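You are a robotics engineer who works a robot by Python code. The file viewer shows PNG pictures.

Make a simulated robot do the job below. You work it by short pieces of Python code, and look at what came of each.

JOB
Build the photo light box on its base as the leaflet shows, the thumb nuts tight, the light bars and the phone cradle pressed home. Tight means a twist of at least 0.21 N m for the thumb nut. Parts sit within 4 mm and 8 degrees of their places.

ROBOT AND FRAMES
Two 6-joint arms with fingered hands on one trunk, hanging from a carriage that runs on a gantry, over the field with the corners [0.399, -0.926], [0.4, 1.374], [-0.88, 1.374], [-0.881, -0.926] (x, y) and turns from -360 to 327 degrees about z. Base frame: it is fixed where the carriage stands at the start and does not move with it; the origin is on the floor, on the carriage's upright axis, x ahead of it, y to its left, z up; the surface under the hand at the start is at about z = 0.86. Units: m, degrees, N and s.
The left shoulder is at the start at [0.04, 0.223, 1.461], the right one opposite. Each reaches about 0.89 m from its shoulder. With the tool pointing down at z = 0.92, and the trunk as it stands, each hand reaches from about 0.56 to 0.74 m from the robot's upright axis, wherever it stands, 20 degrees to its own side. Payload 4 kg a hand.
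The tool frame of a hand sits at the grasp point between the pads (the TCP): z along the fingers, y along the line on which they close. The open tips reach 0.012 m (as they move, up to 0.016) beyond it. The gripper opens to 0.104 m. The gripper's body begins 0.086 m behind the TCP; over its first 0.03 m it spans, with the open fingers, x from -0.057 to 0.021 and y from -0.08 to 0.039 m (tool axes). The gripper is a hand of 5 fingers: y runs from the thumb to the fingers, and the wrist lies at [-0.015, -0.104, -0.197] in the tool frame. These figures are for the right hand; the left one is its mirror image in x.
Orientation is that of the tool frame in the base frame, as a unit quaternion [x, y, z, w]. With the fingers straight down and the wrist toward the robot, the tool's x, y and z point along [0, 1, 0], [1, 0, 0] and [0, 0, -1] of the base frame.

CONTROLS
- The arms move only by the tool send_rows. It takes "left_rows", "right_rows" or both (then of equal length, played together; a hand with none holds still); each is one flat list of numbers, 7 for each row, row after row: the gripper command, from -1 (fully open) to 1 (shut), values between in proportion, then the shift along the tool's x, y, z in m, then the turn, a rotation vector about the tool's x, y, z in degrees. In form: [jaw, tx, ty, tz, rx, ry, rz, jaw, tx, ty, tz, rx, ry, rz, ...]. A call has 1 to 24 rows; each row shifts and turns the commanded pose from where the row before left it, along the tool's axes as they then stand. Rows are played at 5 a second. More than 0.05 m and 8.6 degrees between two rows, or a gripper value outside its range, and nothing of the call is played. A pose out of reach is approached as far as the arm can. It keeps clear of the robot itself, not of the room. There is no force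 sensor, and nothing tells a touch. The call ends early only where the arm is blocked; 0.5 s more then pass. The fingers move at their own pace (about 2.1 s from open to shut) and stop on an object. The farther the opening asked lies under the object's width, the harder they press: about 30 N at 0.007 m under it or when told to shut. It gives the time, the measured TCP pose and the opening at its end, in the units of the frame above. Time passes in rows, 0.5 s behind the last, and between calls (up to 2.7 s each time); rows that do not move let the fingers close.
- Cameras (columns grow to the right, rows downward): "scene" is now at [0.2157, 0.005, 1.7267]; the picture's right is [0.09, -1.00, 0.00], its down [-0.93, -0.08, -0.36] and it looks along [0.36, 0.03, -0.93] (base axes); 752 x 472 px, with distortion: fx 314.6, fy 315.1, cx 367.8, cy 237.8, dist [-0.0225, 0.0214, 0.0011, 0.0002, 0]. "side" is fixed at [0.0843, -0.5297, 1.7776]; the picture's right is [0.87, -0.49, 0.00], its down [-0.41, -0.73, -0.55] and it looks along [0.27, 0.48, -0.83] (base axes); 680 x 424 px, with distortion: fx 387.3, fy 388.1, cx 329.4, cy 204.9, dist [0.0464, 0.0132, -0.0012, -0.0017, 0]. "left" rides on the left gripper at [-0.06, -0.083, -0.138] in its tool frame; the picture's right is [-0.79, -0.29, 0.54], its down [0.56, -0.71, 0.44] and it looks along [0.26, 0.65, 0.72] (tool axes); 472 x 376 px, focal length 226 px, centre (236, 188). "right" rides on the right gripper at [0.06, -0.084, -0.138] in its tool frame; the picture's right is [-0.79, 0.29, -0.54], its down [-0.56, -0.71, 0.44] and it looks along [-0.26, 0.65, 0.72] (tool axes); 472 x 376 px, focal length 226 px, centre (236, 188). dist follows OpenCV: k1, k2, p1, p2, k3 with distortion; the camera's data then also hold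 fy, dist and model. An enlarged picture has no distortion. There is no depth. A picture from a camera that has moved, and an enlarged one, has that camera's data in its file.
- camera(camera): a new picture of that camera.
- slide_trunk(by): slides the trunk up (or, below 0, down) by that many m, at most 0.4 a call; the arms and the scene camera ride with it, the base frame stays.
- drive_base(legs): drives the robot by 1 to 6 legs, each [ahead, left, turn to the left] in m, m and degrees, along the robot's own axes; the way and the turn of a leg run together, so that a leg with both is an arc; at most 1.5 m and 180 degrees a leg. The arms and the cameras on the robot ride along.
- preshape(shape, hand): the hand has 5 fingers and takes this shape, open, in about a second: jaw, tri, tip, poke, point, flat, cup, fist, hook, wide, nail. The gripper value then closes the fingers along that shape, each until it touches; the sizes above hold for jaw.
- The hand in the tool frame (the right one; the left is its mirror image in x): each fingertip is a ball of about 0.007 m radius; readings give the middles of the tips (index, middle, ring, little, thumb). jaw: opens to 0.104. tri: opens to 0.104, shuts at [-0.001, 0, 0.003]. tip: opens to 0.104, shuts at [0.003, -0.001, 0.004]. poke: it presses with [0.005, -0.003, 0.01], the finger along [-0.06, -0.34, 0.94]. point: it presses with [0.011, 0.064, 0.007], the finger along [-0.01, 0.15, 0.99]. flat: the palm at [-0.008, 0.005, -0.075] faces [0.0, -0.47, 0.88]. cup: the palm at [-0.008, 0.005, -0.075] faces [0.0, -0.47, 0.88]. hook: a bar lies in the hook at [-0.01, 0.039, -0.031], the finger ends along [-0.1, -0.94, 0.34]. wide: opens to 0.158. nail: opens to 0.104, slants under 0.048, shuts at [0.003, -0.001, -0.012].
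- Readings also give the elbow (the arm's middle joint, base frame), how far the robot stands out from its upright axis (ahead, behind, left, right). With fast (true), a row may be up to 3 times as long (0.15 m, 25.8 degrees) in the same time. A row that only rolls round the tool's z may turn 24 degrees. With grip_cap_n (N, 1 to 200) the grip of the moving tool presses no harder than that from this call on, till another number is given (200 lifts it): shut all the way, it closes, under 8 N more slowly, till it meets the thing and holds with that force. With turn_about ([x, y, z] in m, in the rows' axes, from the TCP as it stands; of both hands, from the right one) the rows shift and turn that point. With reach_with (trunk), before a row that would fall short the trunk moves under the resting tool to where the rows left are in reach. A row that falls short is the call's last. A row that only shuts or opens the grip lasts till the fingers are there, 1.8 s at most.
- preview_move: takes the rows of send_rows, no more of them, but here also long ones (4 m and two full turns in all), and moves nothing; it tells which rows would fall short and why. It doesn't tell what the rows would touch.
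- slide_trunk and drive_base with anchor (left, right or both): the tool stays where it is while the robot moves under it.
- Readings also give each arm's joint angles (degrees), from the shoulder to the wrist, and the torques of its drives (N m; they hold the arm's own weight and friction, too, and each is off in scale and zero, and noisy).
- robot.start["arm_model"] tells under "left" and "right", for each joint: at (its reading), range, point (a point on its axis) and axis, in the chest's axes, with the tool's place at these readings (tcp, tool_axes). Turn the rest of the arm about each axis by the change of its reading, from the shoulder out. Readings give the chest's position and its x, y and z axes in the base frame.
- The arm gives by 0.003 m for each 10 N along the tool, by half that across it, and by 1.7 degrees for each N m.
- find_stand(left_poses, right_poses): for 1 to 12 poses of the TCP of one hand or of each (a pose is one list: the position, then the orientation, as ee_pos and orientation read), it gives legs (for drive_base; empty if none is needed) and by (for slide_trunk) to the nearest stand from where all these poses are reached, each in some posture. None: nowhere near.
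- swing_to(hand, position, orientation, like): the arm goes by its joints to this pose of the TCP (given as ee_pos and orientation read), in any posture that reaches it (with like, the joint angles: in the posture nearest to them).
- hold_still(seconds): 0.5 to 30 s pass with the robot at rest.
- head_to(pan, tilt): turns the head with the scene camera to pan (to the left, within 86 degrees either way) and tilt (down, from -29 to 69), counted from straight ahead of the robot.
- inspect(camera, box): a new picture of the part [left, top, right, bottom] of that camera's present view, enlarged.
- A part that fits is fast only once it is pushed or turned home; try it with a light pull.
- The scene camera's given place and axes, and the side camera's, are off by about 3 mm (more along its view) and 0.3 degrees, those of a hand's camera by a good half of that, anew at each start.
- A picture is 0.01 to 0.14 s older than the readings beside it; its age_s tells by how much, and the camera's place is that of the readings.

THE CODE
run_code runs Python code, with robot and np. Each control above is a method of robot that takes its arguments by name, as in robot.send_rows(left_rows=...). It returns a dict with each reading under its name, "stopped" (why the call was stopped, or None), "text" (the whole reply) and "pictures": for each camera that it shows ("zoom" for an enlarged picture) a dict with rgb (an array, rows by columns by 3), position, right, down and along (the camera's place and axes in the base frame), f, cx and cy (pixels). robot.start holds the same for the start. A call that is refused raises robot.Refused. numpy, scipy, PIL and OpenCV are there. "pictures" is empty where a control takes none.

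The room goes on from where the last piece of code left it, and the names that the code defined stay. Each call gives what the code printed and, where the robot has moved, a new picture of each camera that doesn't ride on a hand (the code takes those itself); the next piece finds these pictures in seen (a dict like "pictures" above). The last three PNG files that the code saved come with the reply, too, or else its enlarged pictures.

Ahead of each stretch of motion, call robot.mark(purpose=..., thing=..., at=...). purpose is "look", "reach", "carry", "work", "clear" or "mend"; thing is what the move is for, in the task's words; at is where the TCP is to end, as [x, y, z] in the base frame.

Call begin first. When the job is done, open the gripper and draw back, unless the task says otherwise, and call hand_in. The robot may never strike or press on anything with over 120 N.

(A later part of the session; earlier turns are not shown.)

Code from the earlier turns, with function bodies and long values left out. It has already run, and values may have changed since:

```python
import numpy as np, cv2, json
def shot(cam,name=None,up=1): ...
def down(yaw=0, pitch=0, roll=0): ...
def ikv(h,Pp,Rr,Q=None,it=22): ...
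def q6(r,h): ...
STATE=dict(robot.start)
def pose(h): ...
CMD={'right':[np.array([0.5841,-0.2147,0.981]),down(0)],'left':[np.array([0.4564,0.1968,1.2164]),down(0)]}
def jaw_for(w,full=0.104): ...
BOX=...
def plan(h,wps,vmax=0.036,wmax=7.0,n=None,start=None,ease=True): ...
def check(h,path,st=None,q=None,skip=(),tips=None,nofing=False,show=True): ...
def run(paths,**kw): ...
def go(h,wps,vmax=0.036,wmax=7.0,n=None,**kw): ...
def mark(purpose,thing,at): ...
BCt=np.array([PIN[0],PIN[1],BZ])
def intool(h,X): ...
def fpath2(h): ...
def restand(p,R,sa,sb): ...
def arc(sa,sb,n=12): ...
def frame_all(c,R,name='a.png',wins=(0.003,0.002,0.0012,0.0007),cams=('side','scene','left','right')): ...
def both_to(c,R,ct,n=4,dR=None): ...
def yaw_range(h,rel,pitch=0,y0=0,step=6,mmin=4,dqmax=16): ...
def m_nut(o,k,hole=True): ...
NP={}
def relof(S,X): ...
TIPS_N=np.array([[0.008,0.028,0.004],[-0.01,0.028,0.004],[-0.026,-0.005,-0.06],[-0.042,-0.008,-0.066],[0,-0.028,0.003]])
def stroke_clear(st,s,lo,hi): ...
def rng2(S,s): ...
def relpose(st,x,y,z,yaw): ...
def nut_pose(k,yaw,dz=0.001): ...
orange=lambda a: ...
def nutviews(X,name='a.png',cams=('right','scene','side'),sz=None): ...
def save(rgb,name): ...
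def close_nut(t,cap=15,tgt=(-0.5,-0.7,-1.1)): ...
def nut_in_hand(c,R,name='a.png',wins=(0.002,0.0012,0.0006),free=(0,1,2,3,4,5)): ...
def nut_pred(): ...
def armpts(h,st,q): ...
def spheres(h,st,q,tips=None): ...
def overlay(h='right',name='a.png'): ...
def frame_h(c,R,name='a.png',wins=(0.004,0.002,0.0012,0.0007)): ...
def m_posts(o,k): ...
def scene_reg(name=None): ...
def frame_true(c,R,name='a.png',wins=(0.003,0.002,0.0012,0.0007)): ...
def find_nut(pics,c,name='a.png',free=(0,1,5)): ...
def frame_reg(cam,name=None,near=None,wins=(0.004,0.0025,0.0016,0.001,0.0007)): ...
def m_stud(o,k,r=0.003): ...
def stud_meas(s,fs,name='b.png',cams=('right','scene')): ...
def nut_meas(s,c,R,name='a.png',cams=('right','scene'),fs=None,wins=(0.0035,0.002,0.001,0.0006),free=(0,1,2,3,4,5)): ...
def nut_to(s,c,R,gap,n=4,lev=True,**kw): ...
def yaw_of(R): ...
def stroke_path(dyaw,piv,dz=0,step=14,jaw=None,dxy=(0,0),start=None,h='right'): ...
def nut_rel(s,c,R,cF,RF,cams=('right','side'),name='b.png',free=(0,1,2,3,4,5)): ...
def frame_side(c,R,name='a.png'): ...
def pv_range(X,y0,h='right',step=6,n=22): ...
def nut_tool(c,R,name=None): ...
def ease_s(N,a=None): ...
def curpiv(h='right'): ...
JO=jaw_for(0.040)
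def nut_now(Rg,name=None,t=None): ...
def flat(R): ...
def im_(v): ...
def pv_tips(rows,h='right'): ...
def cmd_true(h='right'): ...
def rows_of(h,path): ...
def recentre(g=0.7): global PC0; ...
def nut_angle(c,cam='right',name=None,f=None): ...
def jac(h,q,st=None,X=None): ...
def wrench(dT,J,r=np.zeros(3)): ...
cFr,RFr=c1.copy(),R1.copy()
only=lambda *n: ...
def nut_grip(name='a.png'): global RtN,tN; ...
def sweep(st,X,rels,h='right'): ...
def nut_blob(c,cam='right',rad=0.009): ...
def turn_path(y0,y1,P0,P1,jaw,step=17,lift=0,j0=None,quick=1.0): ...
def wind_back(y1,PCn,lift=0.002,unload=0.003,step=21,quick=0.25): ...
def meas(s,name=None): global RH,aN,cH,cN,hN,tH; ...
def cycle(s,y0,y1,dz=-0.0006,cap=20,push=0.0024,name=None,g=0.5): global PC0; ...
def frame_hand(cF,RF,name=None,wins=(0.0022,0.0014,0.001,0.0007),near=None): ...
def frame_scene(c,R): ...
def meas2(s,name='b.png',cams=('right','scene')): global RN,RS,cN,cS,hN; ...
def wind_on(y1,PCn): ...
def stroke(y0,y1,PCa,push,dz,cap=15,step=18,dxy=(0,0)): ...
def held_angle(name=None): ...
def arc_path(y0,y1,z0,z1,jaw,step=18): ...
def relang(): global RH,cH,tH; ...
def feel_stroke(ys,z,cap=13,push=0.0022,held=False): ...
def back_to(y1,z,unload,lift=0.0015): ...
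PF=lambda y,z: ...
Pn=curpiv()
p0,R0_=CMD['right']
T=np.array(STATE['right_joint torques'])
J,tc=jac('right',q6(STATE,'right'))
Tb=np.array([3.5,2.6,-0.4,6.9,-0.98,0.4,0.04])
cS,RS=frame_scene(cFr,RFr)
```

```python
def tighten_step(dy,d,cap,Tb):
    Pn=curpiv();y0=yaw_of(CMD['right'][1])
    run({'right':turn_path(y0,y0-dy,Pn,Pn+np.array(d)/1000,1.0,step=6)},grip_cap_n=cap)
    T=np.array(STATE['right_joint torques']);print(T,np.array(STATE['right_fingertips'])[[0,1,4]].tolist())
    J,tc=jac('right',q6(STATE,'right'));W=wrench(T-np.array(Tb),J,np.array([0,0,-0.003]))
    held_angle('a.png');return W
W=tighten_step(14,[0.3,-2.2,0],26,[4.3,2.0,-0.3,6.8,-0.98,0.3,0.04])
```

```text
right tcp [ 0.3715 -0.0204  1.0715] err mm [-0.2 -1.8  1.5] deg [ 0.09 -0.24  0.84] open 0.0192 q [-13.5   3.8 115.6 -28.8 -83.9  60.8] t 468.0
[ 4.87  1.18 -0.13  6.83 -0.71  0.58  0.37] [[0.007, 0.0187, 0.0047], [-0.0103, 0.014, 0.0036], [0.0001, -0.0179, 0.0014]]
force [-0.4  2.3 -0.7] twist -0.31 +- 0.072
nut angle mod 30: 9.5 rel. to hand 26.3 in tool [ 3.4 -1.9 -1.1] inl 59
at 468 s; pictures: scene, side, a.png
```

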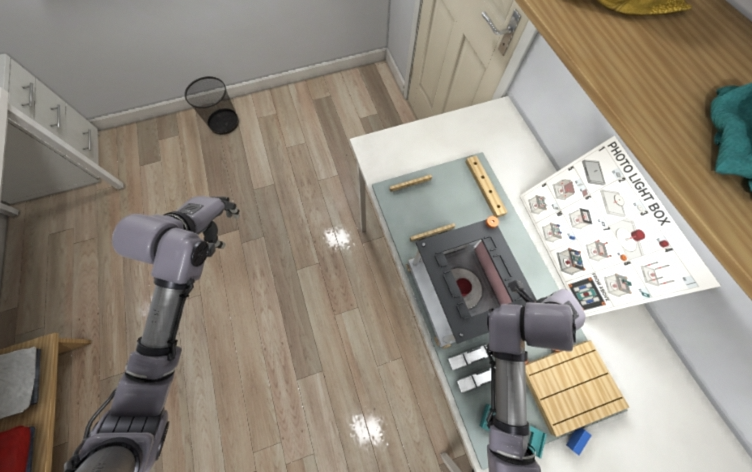

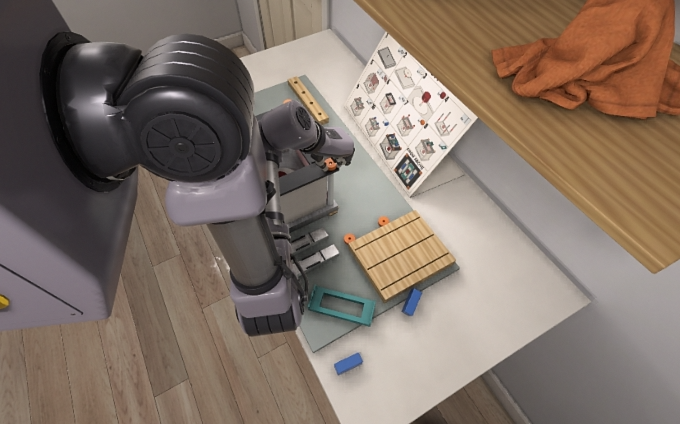

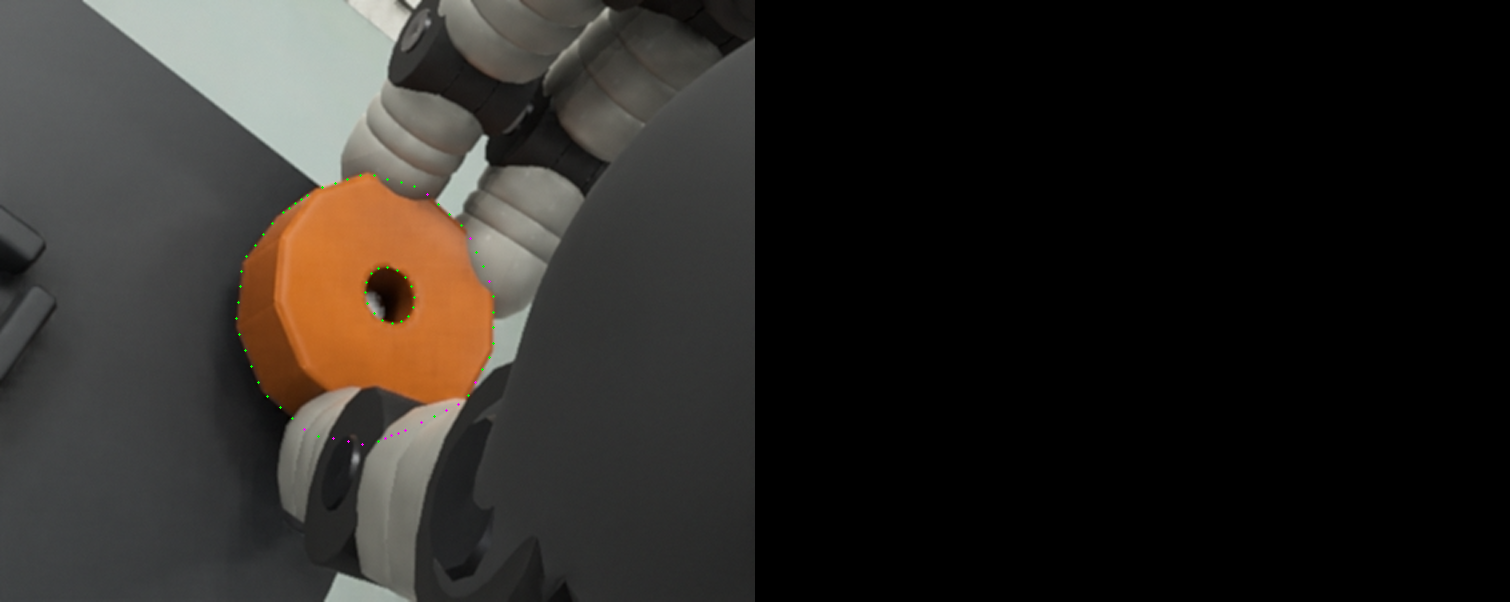

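```python
W=tighten_step(16,[0.5,-0.2,0],26,[5.6,1.3,-0.2,6.6,-0.98,0.15,0.03])
cS,RS=frame_scene(cFr,RFr);print(((cS-BCt)*1000).round(1),yaw_of(RS)-90)
```

```text
right tcp [ 0.3714 -0.0217  1.0715] err mm [-0.8 -3.2  1.5] deg [-0.25 -0.06  0.77] open 0.0188 q [ -8.8   0.9 111.  -35.2 -92.3  72.4] t 469.4
[ 7.96  0.31 -0.24  7.22 -0.45  1.79  0.49] [[0.0076, 0.0193, 0.0028], [-0.0105, 0.0099, 0.0019], [0.0006, -0.0172, 0.0017]]
force [ 2.1  7.5 -1.5] twist -0.207 +- 0.072
nut angle mod 30: 3.5 rel. to hand 16.3 in tool [ 6.9 -1.2 -0.7] inl 62
[  2.1   1.1 157.4] 0.37131451235879354
at 469 s; pictures: scene, side, a.png
```

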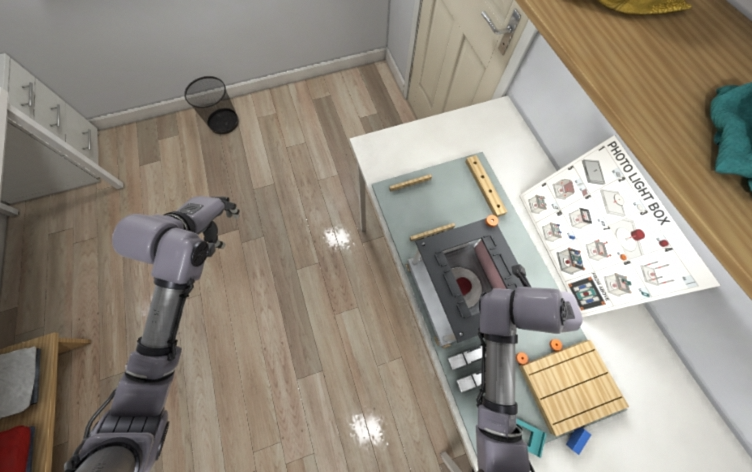

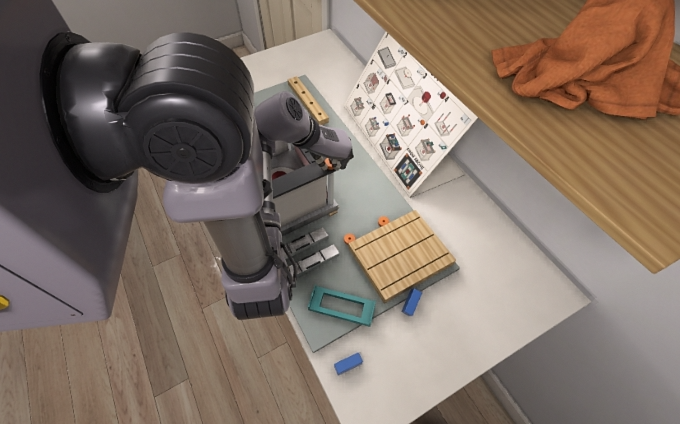

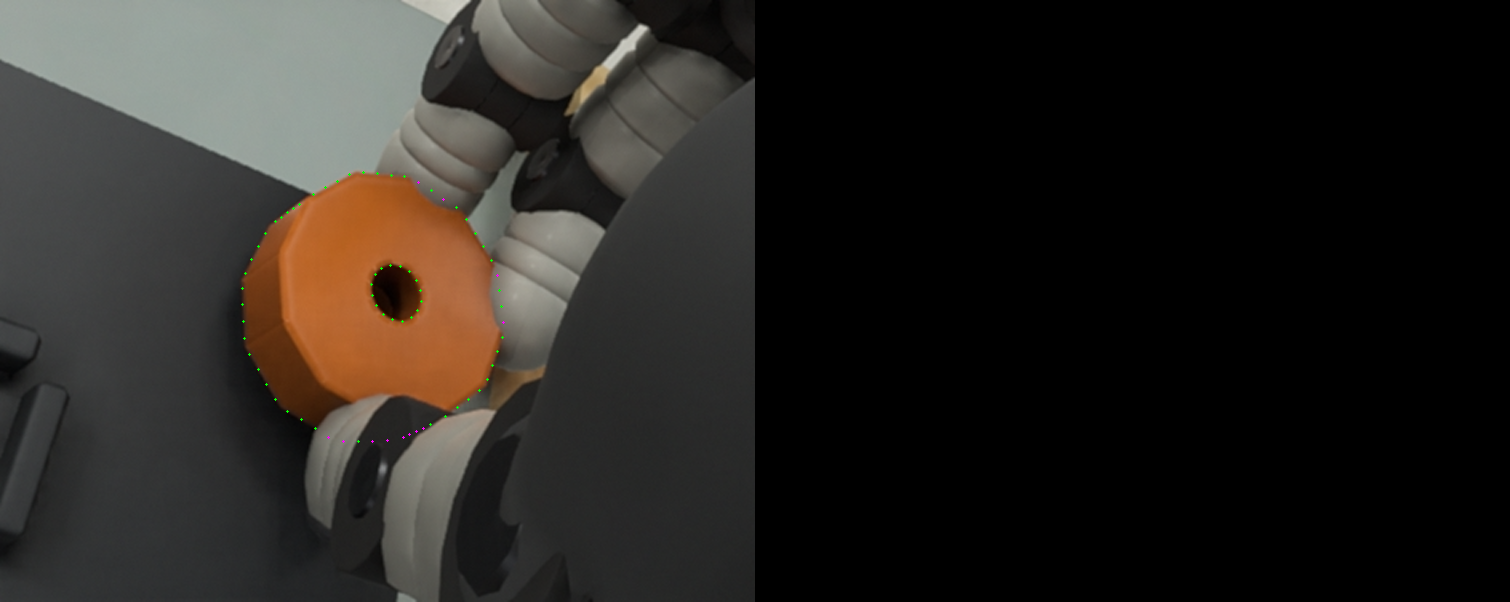

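```python
Tl=np.array(STATE['right_joint torques']);p0,R0_=CMD['right']
run({'right':[(p0,R0_,JO)]})
Tb=np.array(STATE['right_joint torques']);print(Tl,Tb)
J,tc=jac('right',q6(STATE,'right'));W=wrench(Tl-Tb,J,np.array([0.001,0.006,-0.003]))
cH,RH=nut_angle(nut_blob(pose('right')[0]+pose('right')[1]@[0.005,-0.001,0]),name='a.png')
c1,R1=frame_side(cFr,RFr,name='b.png')
```

```text
right tcp [ 0.372  -0.0173  1.0699] err mm [-0.2  1.2 -0.1] deg [ 0.38 -0.28  0.2 ] open 0.0425 q [ -8.4   0.6 110.5 -35.5 -92.2  73. ] t 471.1
[ 7.96  0.31 -0.24  7.22 -0.45  1.79  0.49] [ 5.23  1.2  -0.05  7.4  -1.21  0.12  0.03]
force [ 2.9  8.1 -3.4] twist -0.2 +- 0.074
nut angle mod 30: 3.5 rel. to hand 15.7 in tool [ 1.8 -1.1 -2.3] inl 74
fit [0.2775 0.0988 1.0572] rot [0.   0.   0.25] ['95/378', '21/378', '90/378']
frame - base centre mm [1.4 0.2] yaw 0.25
at 471 s; pictures: scene, side, a.png, b.png
```

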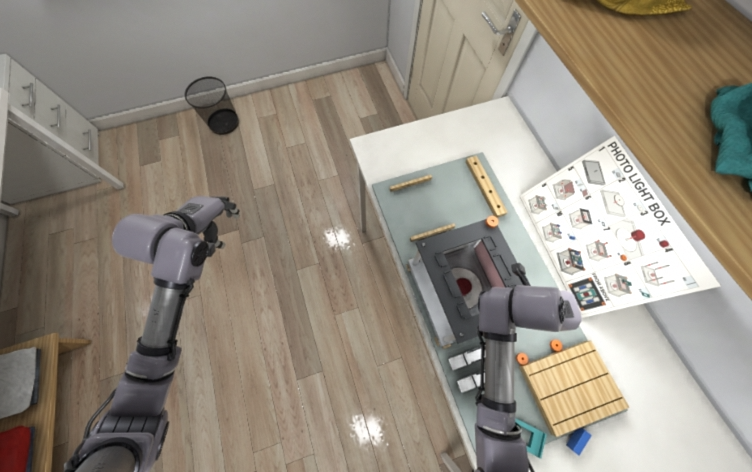

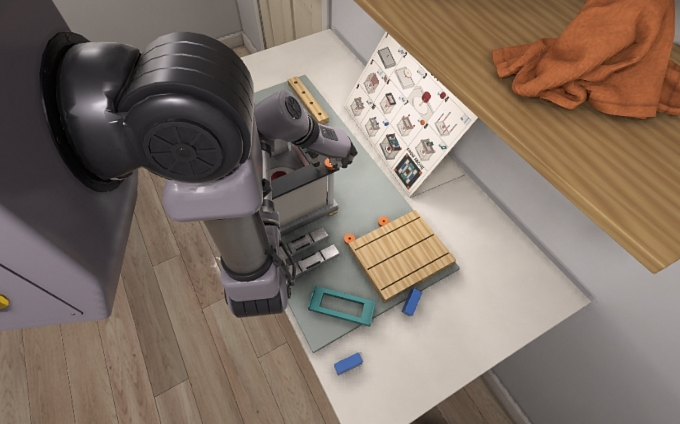

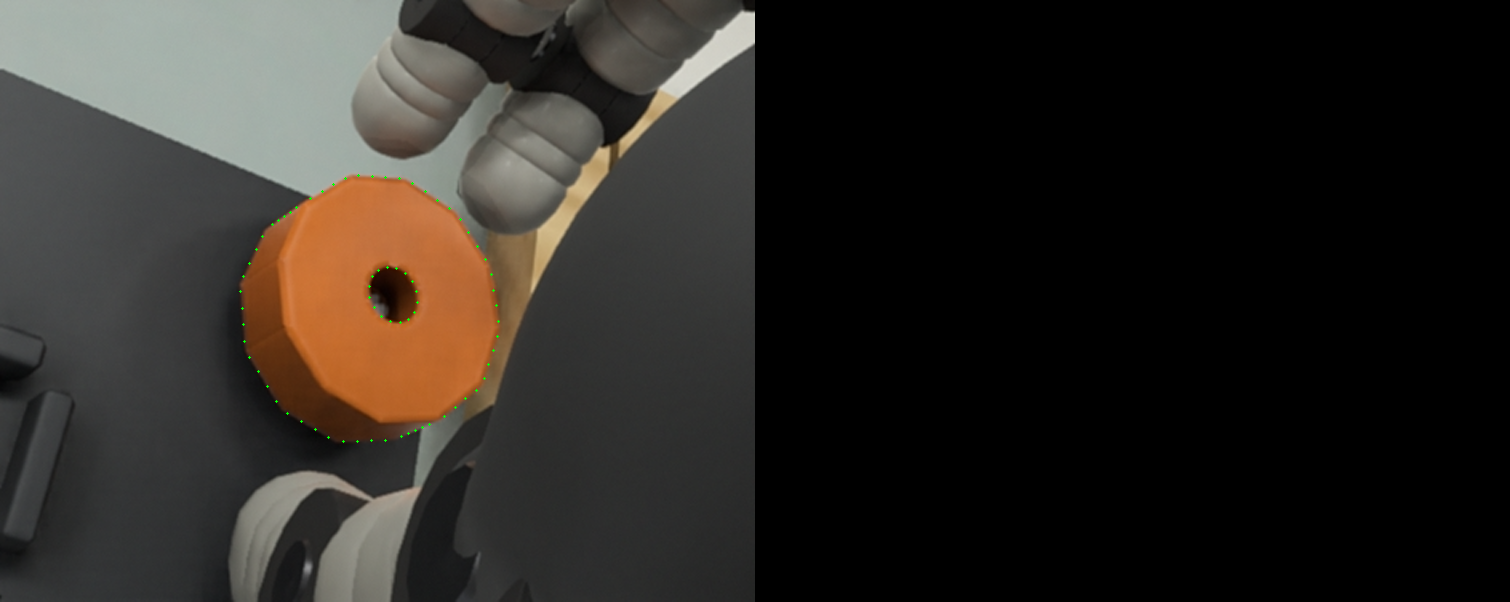

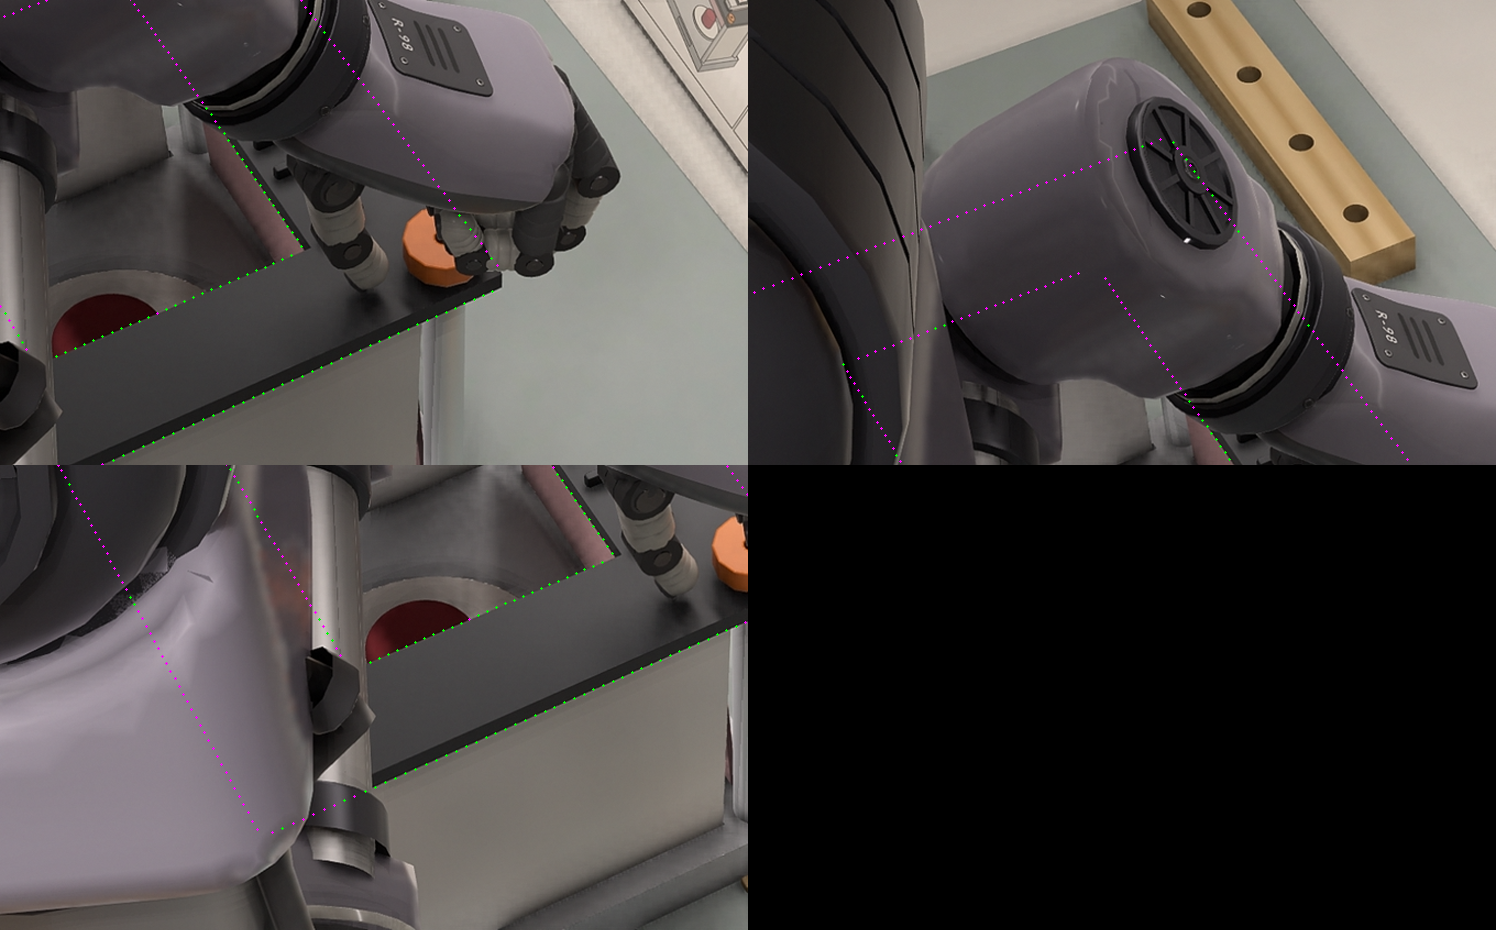

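```python
tH=intool('right',cH)*1000;p0,R0_=CMD['right'];p1=p0+R0_@((tH-[-0.3,-1.8,-1.6])/1000)
mark('work','thumb nut',p1)
run({'right':[(p1,R0_,JO),(p1,R0_,1.0)]},grip_cap_n=200)
T0=np.array(STATE['right_joint torques']);print(T0,np.array(STATE['right_fingertips'])[[0,1,4]].tolist());held_angle()
W=tighten_step(15,[0.3,0.3,0],200,Tb+[0.9,-0.3,0,-0.3,0.1,-0.1,0])
```

```text
right tcp [ 0.3729 -0.0163  1.0701] err mm [-0.4  0.3 -0.7] deg [ 0.23 -0.1   0.2 ] open 0.0226 q [ -8.2   0.8 110.3 -35.3 -92.2  73.1] t 472.6
[ 5.79  1.81  0.19  7.5  -1.67  0.32  0.02] [[0.0068, 0.0182, 0.0033], [-0.0099, 0.0158, 0.0022], [0.0005, -0.0193, 0.0023]]
nut angle mod 30: 3.3 rel. to hand 15.9 in tool [ 0.5 -1.9 -2. ] inl 59
right tcp [ 0.3728 -0.0154  1.0701] err mm [-0.9  0.6 -0.7] deg [ 0.08 -0.35  0.52] open 0.0183 q [  -3.6   -0.5  105.5  -38.5 -100.4   84.4] t 473.9
[ 7.9   1.52 -0.34  8.   -1.7  -0.01  0.22] [[0.007, 0.0178, 0.0042], [-0.01, 0.0164, 0.0042], [-0.0047, -0.0196, 0.0013]]
force [0.2 0.2 3.5] twist -0.191 +- 0.073
nut angle mod 30: 3.1 rel. to hand 1.4 in tool [-0.7 -2.1 -1.5] inl 60
at 474 s; pictures: scene, side, a.png
```

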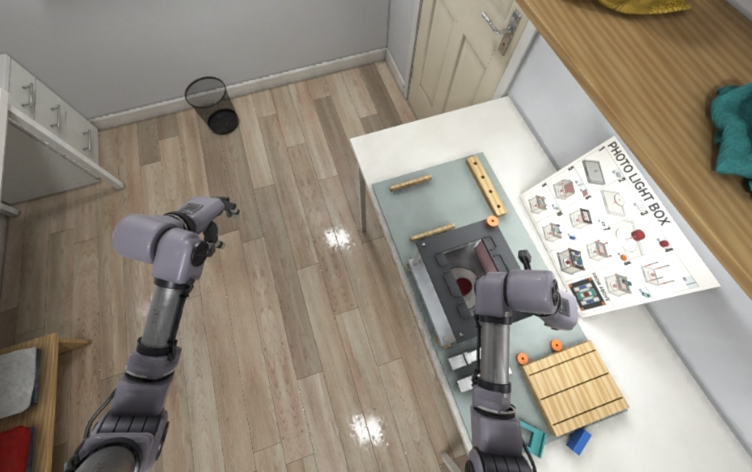

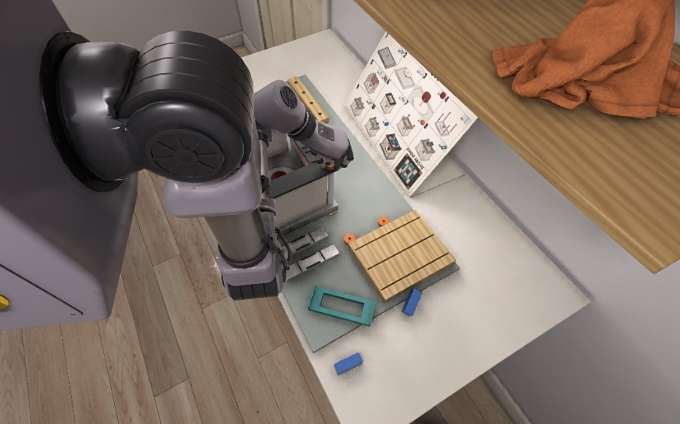

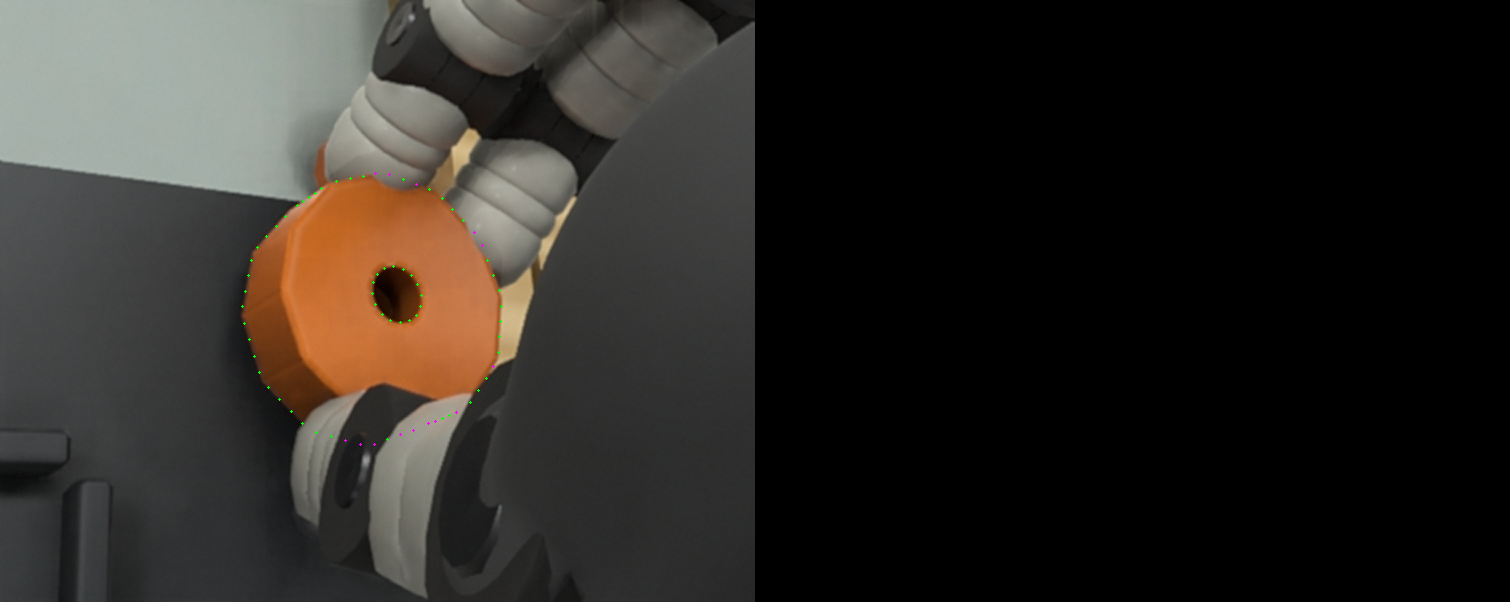

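```python
W=tighten_step(7,[0,0,-0.3],200,Tb+[1.3,-0.4,0,-0.5,0.15,-0.1,0])
```

```text
right tcp [ 0.3726 -0.0164  1.07  ] err mm [-1.1 -0.5 -0.5] deg [-0.15 -0.21  0.64] open 0.0176 q [  -1.6   -0.5  103.3  -38.6 -104.6   89.9] t 475.0
[ 9.    1.67 -0.68  6.63 -1.21  0.38  0.36] [[0.007, 0.0178, 0.0042], [-0.0101, 0.0142, 0.003], [-0.004, -0.0178, 0.0022]]
force [2.3 2.  0. ] twist -0.282 +- 0.074
nut angle mod 30: 3.4 rel. to hand 24.2 in tool [ 0.2 -1.4 -1.4] inl 61
at 475 s; pictures: scene, side, a.png
```

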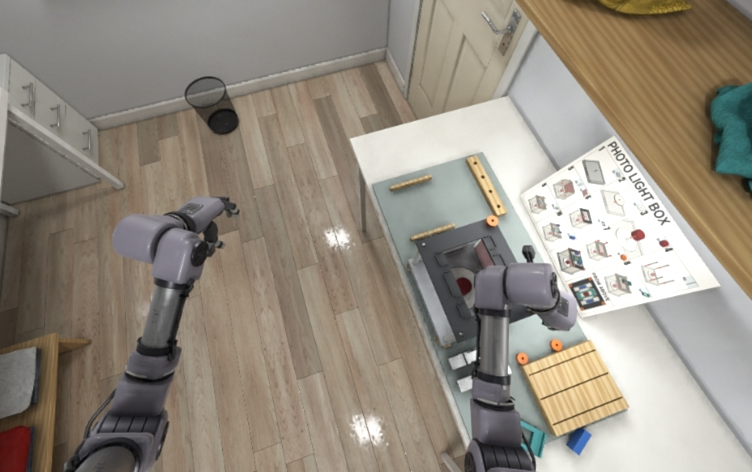

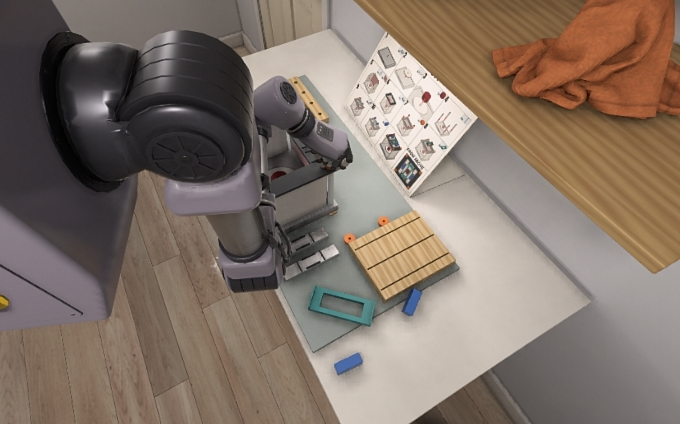

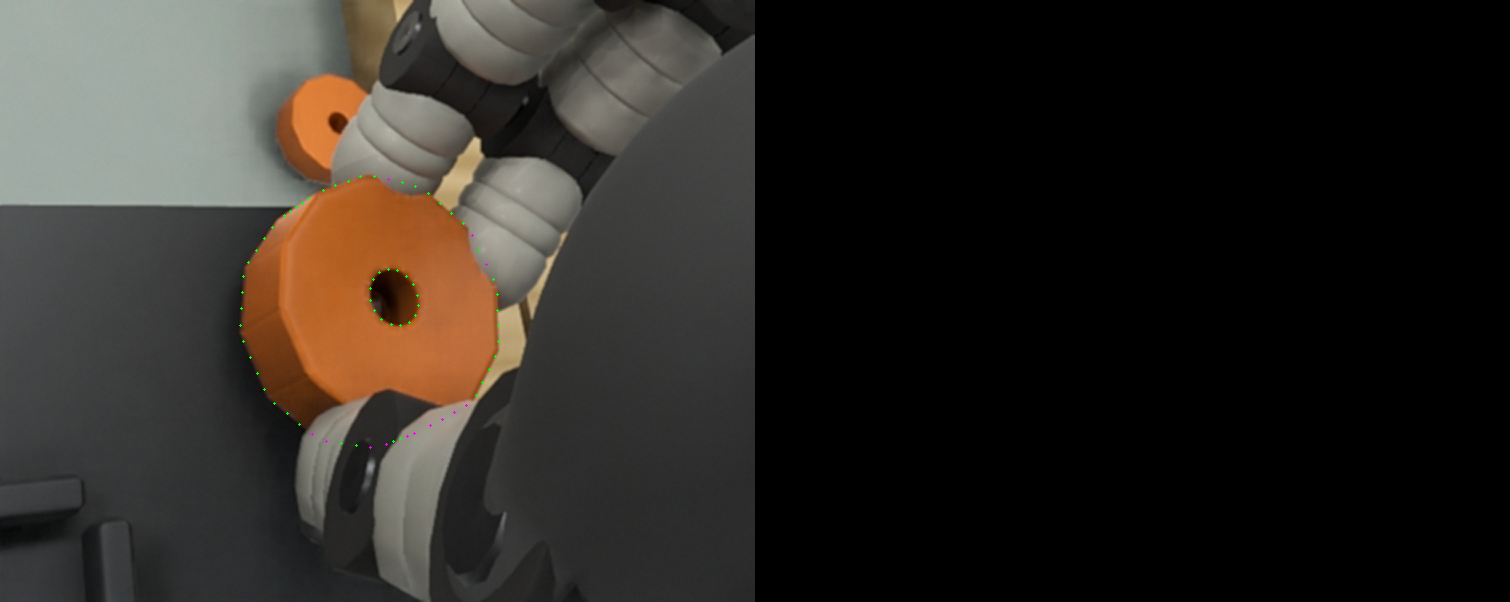

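```python
def yaw_range2(rel,step=6,mmin=6,dqmax=11,j2min=-9,h='right'):
    rel=np.array(rel,float);N=len(rel);res=[]
    m0,Q0=ikv(h,rel,np.tile(down(0),(N,1,1)))
    for sg in(1,-1):
        Q=Q0.copy();ok=(m0>mmin)&(Q0[:,1]>j2min);ext=np.full(N,0.)
        for k in range(1,30):
            y=sg*k*step
            m,Q2=ikv(h,rel,np.tile(down(y),(N,1,1)),Q,it=6)
            ok&=(m>mmin)&(np.abs(Q2-Q).max(1)<dqmax)&(Q2[:,1]>j2min)&(Q2[:,2]>20);ext[ok]=y;Q=Q2
            if not ok.any():break
        res.append(ext)
    return res[1],res[0]
xs=np.arange(0.28,0.62,0.03);ys=np.arange(-0.56,-0.19,0.03)
G=np.array([[x,y,1.074-1.5406] for x in xs for y in ys])
lo,hi=yaw_range2(G)
print('      ',' '.join('%9.2f'%y for y in ys))
for i,x in enumerate(xs):print('%.2f  '%x,' '.join('%4d/%4d'%(lo[i*len(ys)+j],hi[i*len(ys)+j]) for j in range(len(ys))))
```

```text
           -0.56     -0.53     -0.50     -0.47     -0.44     -0.41     -0.38     -0.35     -0.32     -0.29     -0.26     -0.23     -0.20
0.28      0/   0    0/   0    0/   0    0/   0    0/   0 -102/   0 -102/  24 -108/  48  -48/ 120  -24/ 114   -6/ 108    0/   0    0/   0
0.31      0/   0    0/   0    0/   0    0/   0 -102/   0 -102/  30 -102/  36 -102/ 114  -48/ 114  -24/ 108   -6/ 102    0/   0    0/   0
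0.34      0/   0    0/   0    0/   0 -102/  18 -102/  24 -102/  30 -102/ 114 -102/ 108  -54/ 108  -24/ 102   -6/ 102    0/   0    0/   0
0.37   -114/   0 -108/   0 -108/   6 -102/  18 -102/  30 -102/ 108 -102/ 108 -102/ 108  -54/ 102  -30/ 102   -6/  96    0/   0    0/   0
0.40   -120/   0 -114/   6 -108/  12 -108/ 102 -102/ 102 -102/ 102 -102/ 102 -102/ 102  -60/ 102  -30/  96  -12/  96    0/   0    0/   0
0.43   -126/   6 -120/  96 -114/  96 -108/  96 -108/ 102 -108/ 102 -108/ 102 -108/  96  -72/  96  -36/  96  -12/  96    0/   0    0/   0
0.46   -162/  78 -132/  96 -120/  96 -114/  96 -114/  96 -108/  96 -108/  96 -108/  96 -108/  96  -36/  96  -12/  96    0/   0    0/   0
0.49   -144/  60 -156/  78 -138/  90 -126/ 108 -120/  96 -114/  96 -114/  96 -114/  96 -108/  96  -42/  96  -18/  96    0/  96    0/   0
0.52   -132/  48 -138/  60 -144/  72 -150/  84 -138/ 102 -126/ 114 -120/ 102 -120/ 102 -114/  96  -48/  96  -24/  96    0/  96    0/   0
0.55   -114/  36 -120/  48 -126/  60 -132/  72 -138/  78 -138/  90 -144/ 102 -144/ 108 -132/ 120  -54/ 108  -24/ 108   -6/ 108    0/   0
0.58    -96/  24 -102/  36 -108/  48 -114/  54 -120/  66 -120/  72 -120/  78 -126/  90 -126/  96  -72/ 102  -30/ 108  -12/ 108    0/   0
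0.61    -84/   6  -90/  24  -96/  30  -96/  42 -102/  48 -102/  60 -108/  66 -108/  72 -108/  78 -108/  84  -36/  90  -12/  90    0/   0
at 475 s; pictures: none, as the robot has not moved
```

```python
BOX['nutFR']=([0.355,-0.033,1.057],[0.387,-0.001,1.073])
p0,R0_=CMD['right']
YC=11;pg,Rg=nut_pose('C',YC);jn=jaw_for(0.040)
pre=[(p0,R0_,JO)]
wps=[(p0+[0.002,-0.002,0.022],down(-31),jn),(np.array([0.43,-0.085,1.085]),down(0),jn),(np.array([0.468,-0.127,1.0]),down(13),jn),(pg+[0,0,0.032],Rg,jn)]
pa=pre+plan('right',wps,vmax=0.04,wmax=7.5,start=(p0,R0_,JO))
q=check('right',pa[3:],tips=TIPS_N,skip=('postFR','table','mat'))
for n in(('top','box','nut'),('shelf','leaf'),('rack',)):check('right',pa[3:],tips=TIPS_N,skip=only(*n))
check('right',[(pg+[0,0,z],Rg,jn) for z in(0.03,0.02,0.01,0)],q=q,tips=TIPS_N,skip=only('top','box','nut','post'))
print(robot.preview_move(right_rows=rows_of('right',pa))['text'][:60])
```

```text
right 12 rows; joint margin (7.6, 0, array([  -1.,    0.,  107.,  -38., -107.,   86.])) clear (0.007, 'nutFR', 'f4', 2) max step 11.5 end [-24.  25.  87. -16. -48.  78.]
right 12 rows; joint margin (7.6, 0, array([  -1.,    0.,  107.,  -38., -107.,   86.])) clear (0.007, 'nutFR', 'f4', 2) max step 11.5 end [-24.  25.  87. -16. -48.  78.]
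right 12 rows; joint margin (7.6, 0, array([  -1.,    0.,  107.,  -38., -107.,   86.])) clear (0.087, 'leaf0', 'f0', 11) max step 11.5 end [-24.  25.  87. -16. -48.  78.]
right 12 rows; joint margin (7.6, 0, array([  -1.,    0.,  107.,  -38., -107.,   86.])) clear (0.013, 'rack', 'f1', 11) max step 11.5 end [-24.  25.  87. -16. -48.  78.]
right 4 rows; joint margin (42.6, 0, array([-23.,  25.,  87., -16., -48.,  78.])) clear (0.024, 'nutFR', 'cam', 0) max step 2.8 end [-20.  22.  79. -19. -43.  79.]
every row is in reach
right fingertips at the last pose, as
at 475 s; pictures: scene, side
```

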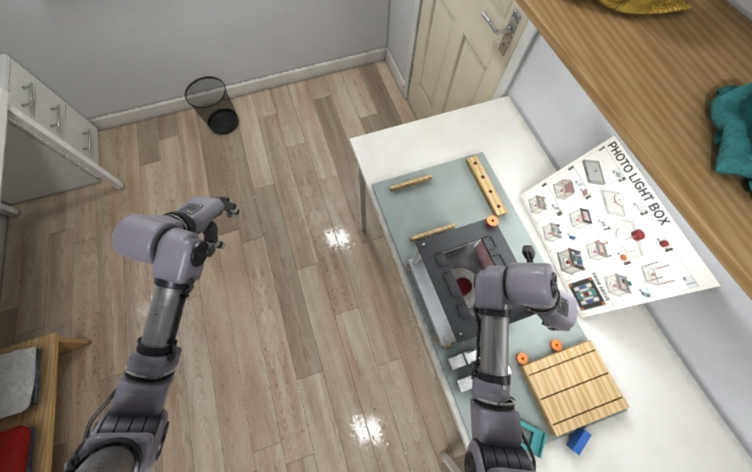

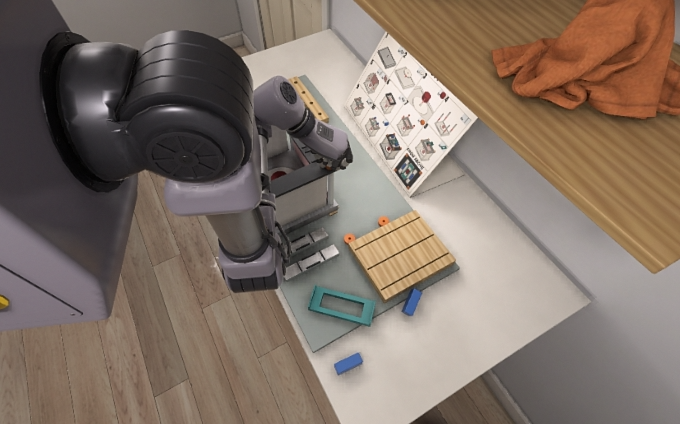

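```python
mark('clear','thumb nut',p0+[0,0,0.03]);run({'right':pre},grip_cap_n=15)
wps=[(p0+[0.001,-0.001,0.03],down(-31),jn),(np.array([0.43,-0.085,1.095]),down(0),jn),(np.array([0.468,-0.127,1.0]),down(13),jn),(pg+[0,0,0.032],Rg,jn)]
pa=plan('right',wps,vmax=0.04,wmax=7.5)
check('right',pa[2:],tips=TIPS_N,skip=only('top','box','nut'))
mark('reach','thumb nut',pg);run({'right':pa})
cH,RH=nut_angle(nut_blob(NP['C'][0]),name='a.png')
p=shot('right');save(cv2.resize(p['rgb'],None,fx=2.5,fy=2.5,interpolation=cv2.INTER_CUBIC),'b.png')
```

```text
right tcp [ 0.3727 -0.0151  1.0698] err mm [-1.   0.8 -0.7] deg [-0.05 -0.16  0.23] open 0.0418 q [  -1.3   -0.4  103.   -38.5 -104.9   90.3] t 476.3
right 13 rows; joint margin (6.6, 0, array([  -0.,    0.,  108.,  -39., -108.,   86.])) clear (0.016, 'nutFR', 'f4', 0) max step 10.6 end [-24.  25.  87. -16. -48.  78.]
right tcp [ 0.4723 -0.1293  0.9209] err mm [ 0.3 -0.5 -0.4] deg [-0.02  0.16  0.28] open 0.042 q [-23.5  25.   87.  -15.1 -47.9  77.6] t 479.7
nut angle mod 30: 3.0 rel. to hand 8.3 in tool [-0.2 -1.9 32. ] inl 66
at 480 s; pictures: scene, side, a.png, b.png
```

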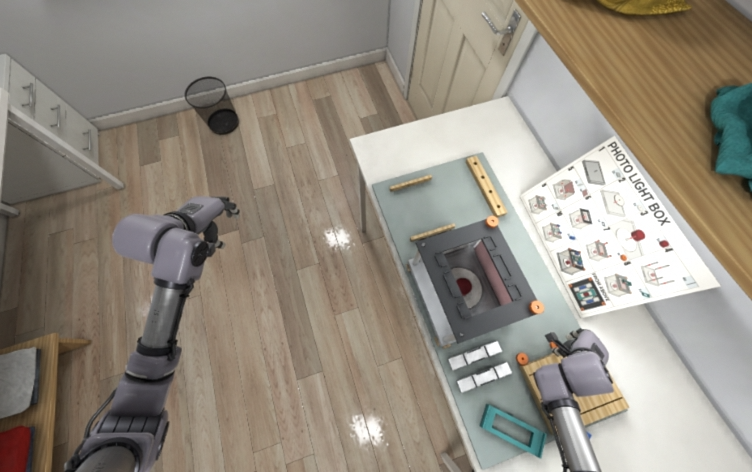

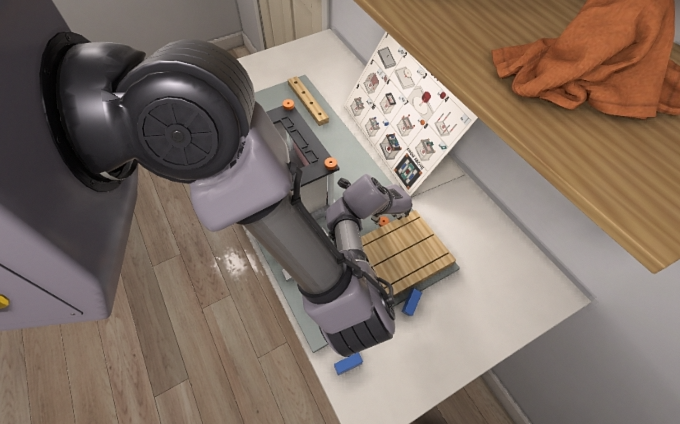

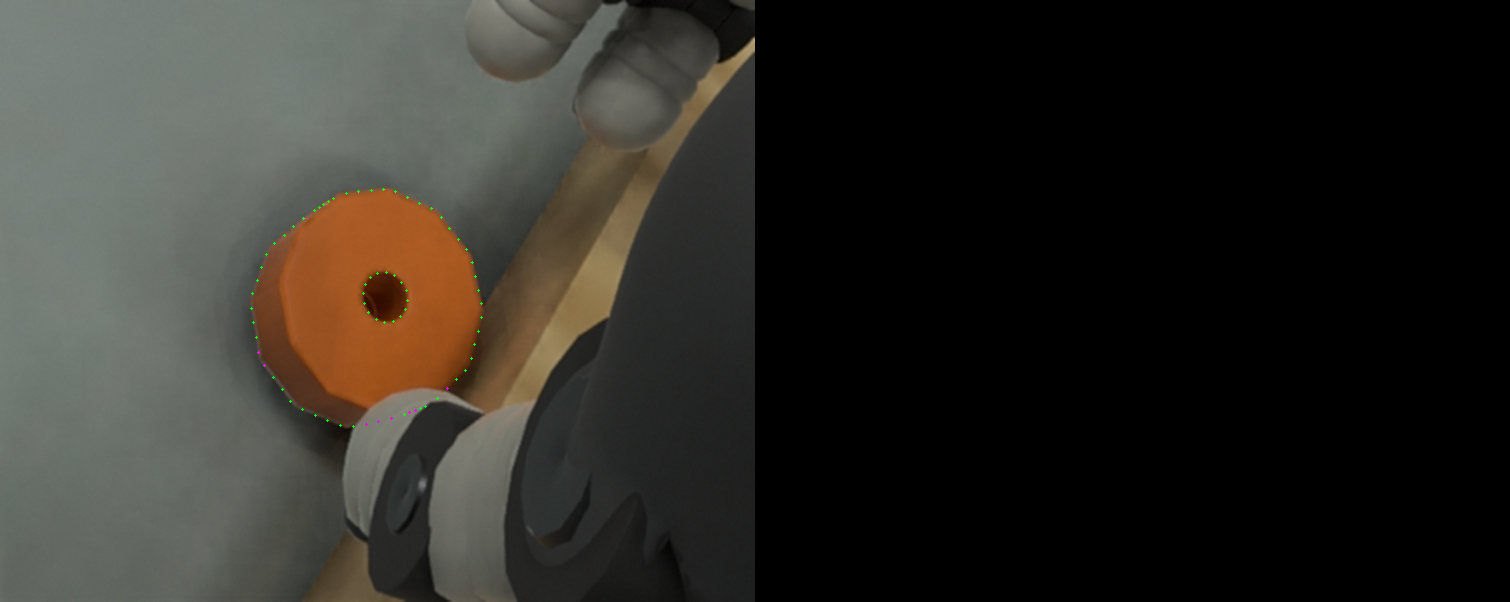

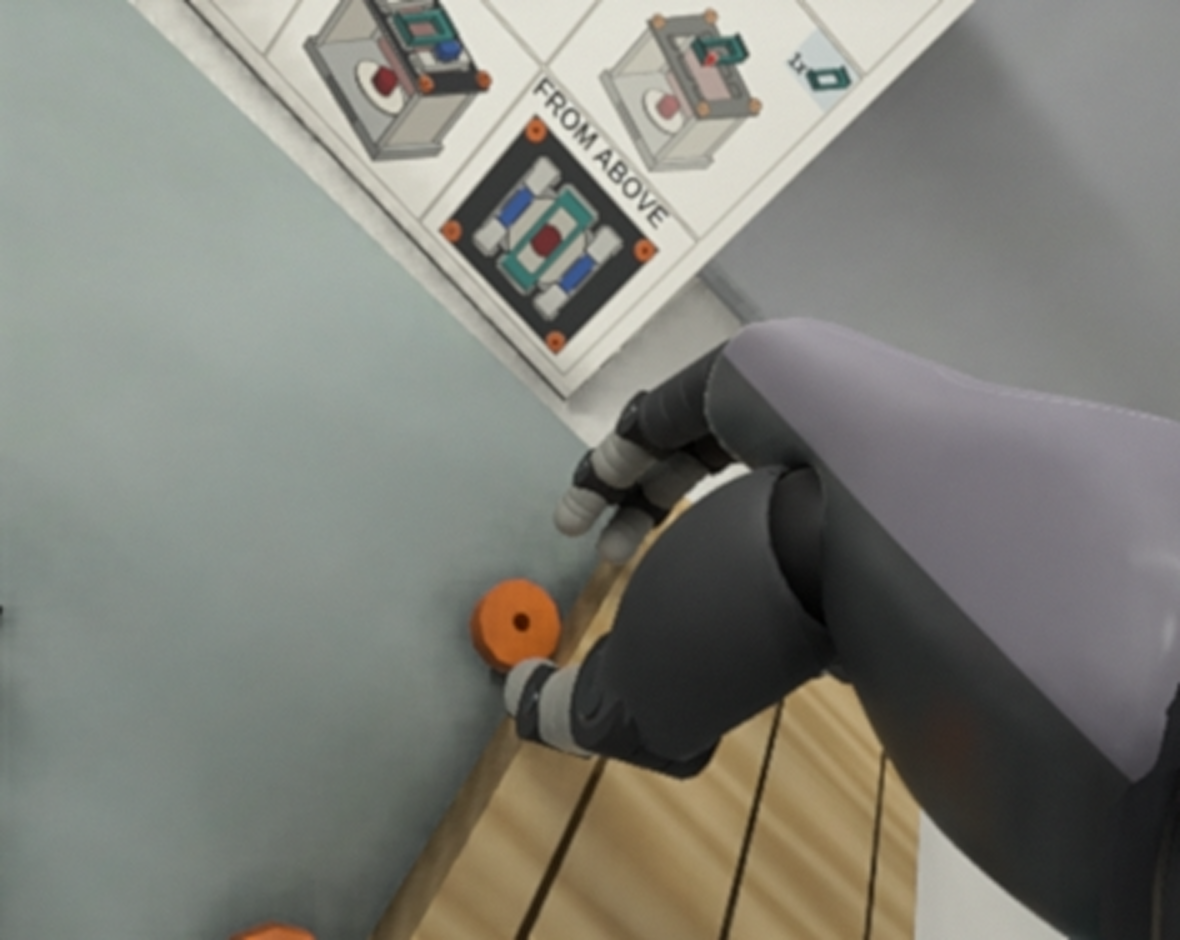

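```python
t=intool('right',cH)*1000;p0,R0_=CMD['right']
p1=p0+R0_@(t-[-1.0,-0.9,0.5])/1000
go('right',[(np.r_[p1[:2],p0[2]-0.012],R0_,jn),(p1,R0_,jn)],n=5)
cH,RH=nut_angle(nut_blob(cH),name='a.png');tH=intool('right',cH)*1000;print(STATE['right_fingertips'])
```

```text
right tcp [ 0.4709 -0.1284  0.8893] err mm [ 0.  -0.2 -0.5] deg [-0.02  0.16  0.28] open 0.042 q [-20.3  22.1  78.9 -18.8 -42.7  78.5] t 481.0
nut angle mod 30: 3.0 rel. to hand 8.2 in tool [-1.2 -0.8  1.3] inl 67
[[0.0087, 0.0268, 0.0042], [-0.0103, 0.0267, 0.0023], [-0.026, -0.0075, -0.055], [-0.0422, -0.0097, -0.0618], [0.0002, -0.0281, 0.0027]]
at 481 s; pictures: scene, side, a.png
```

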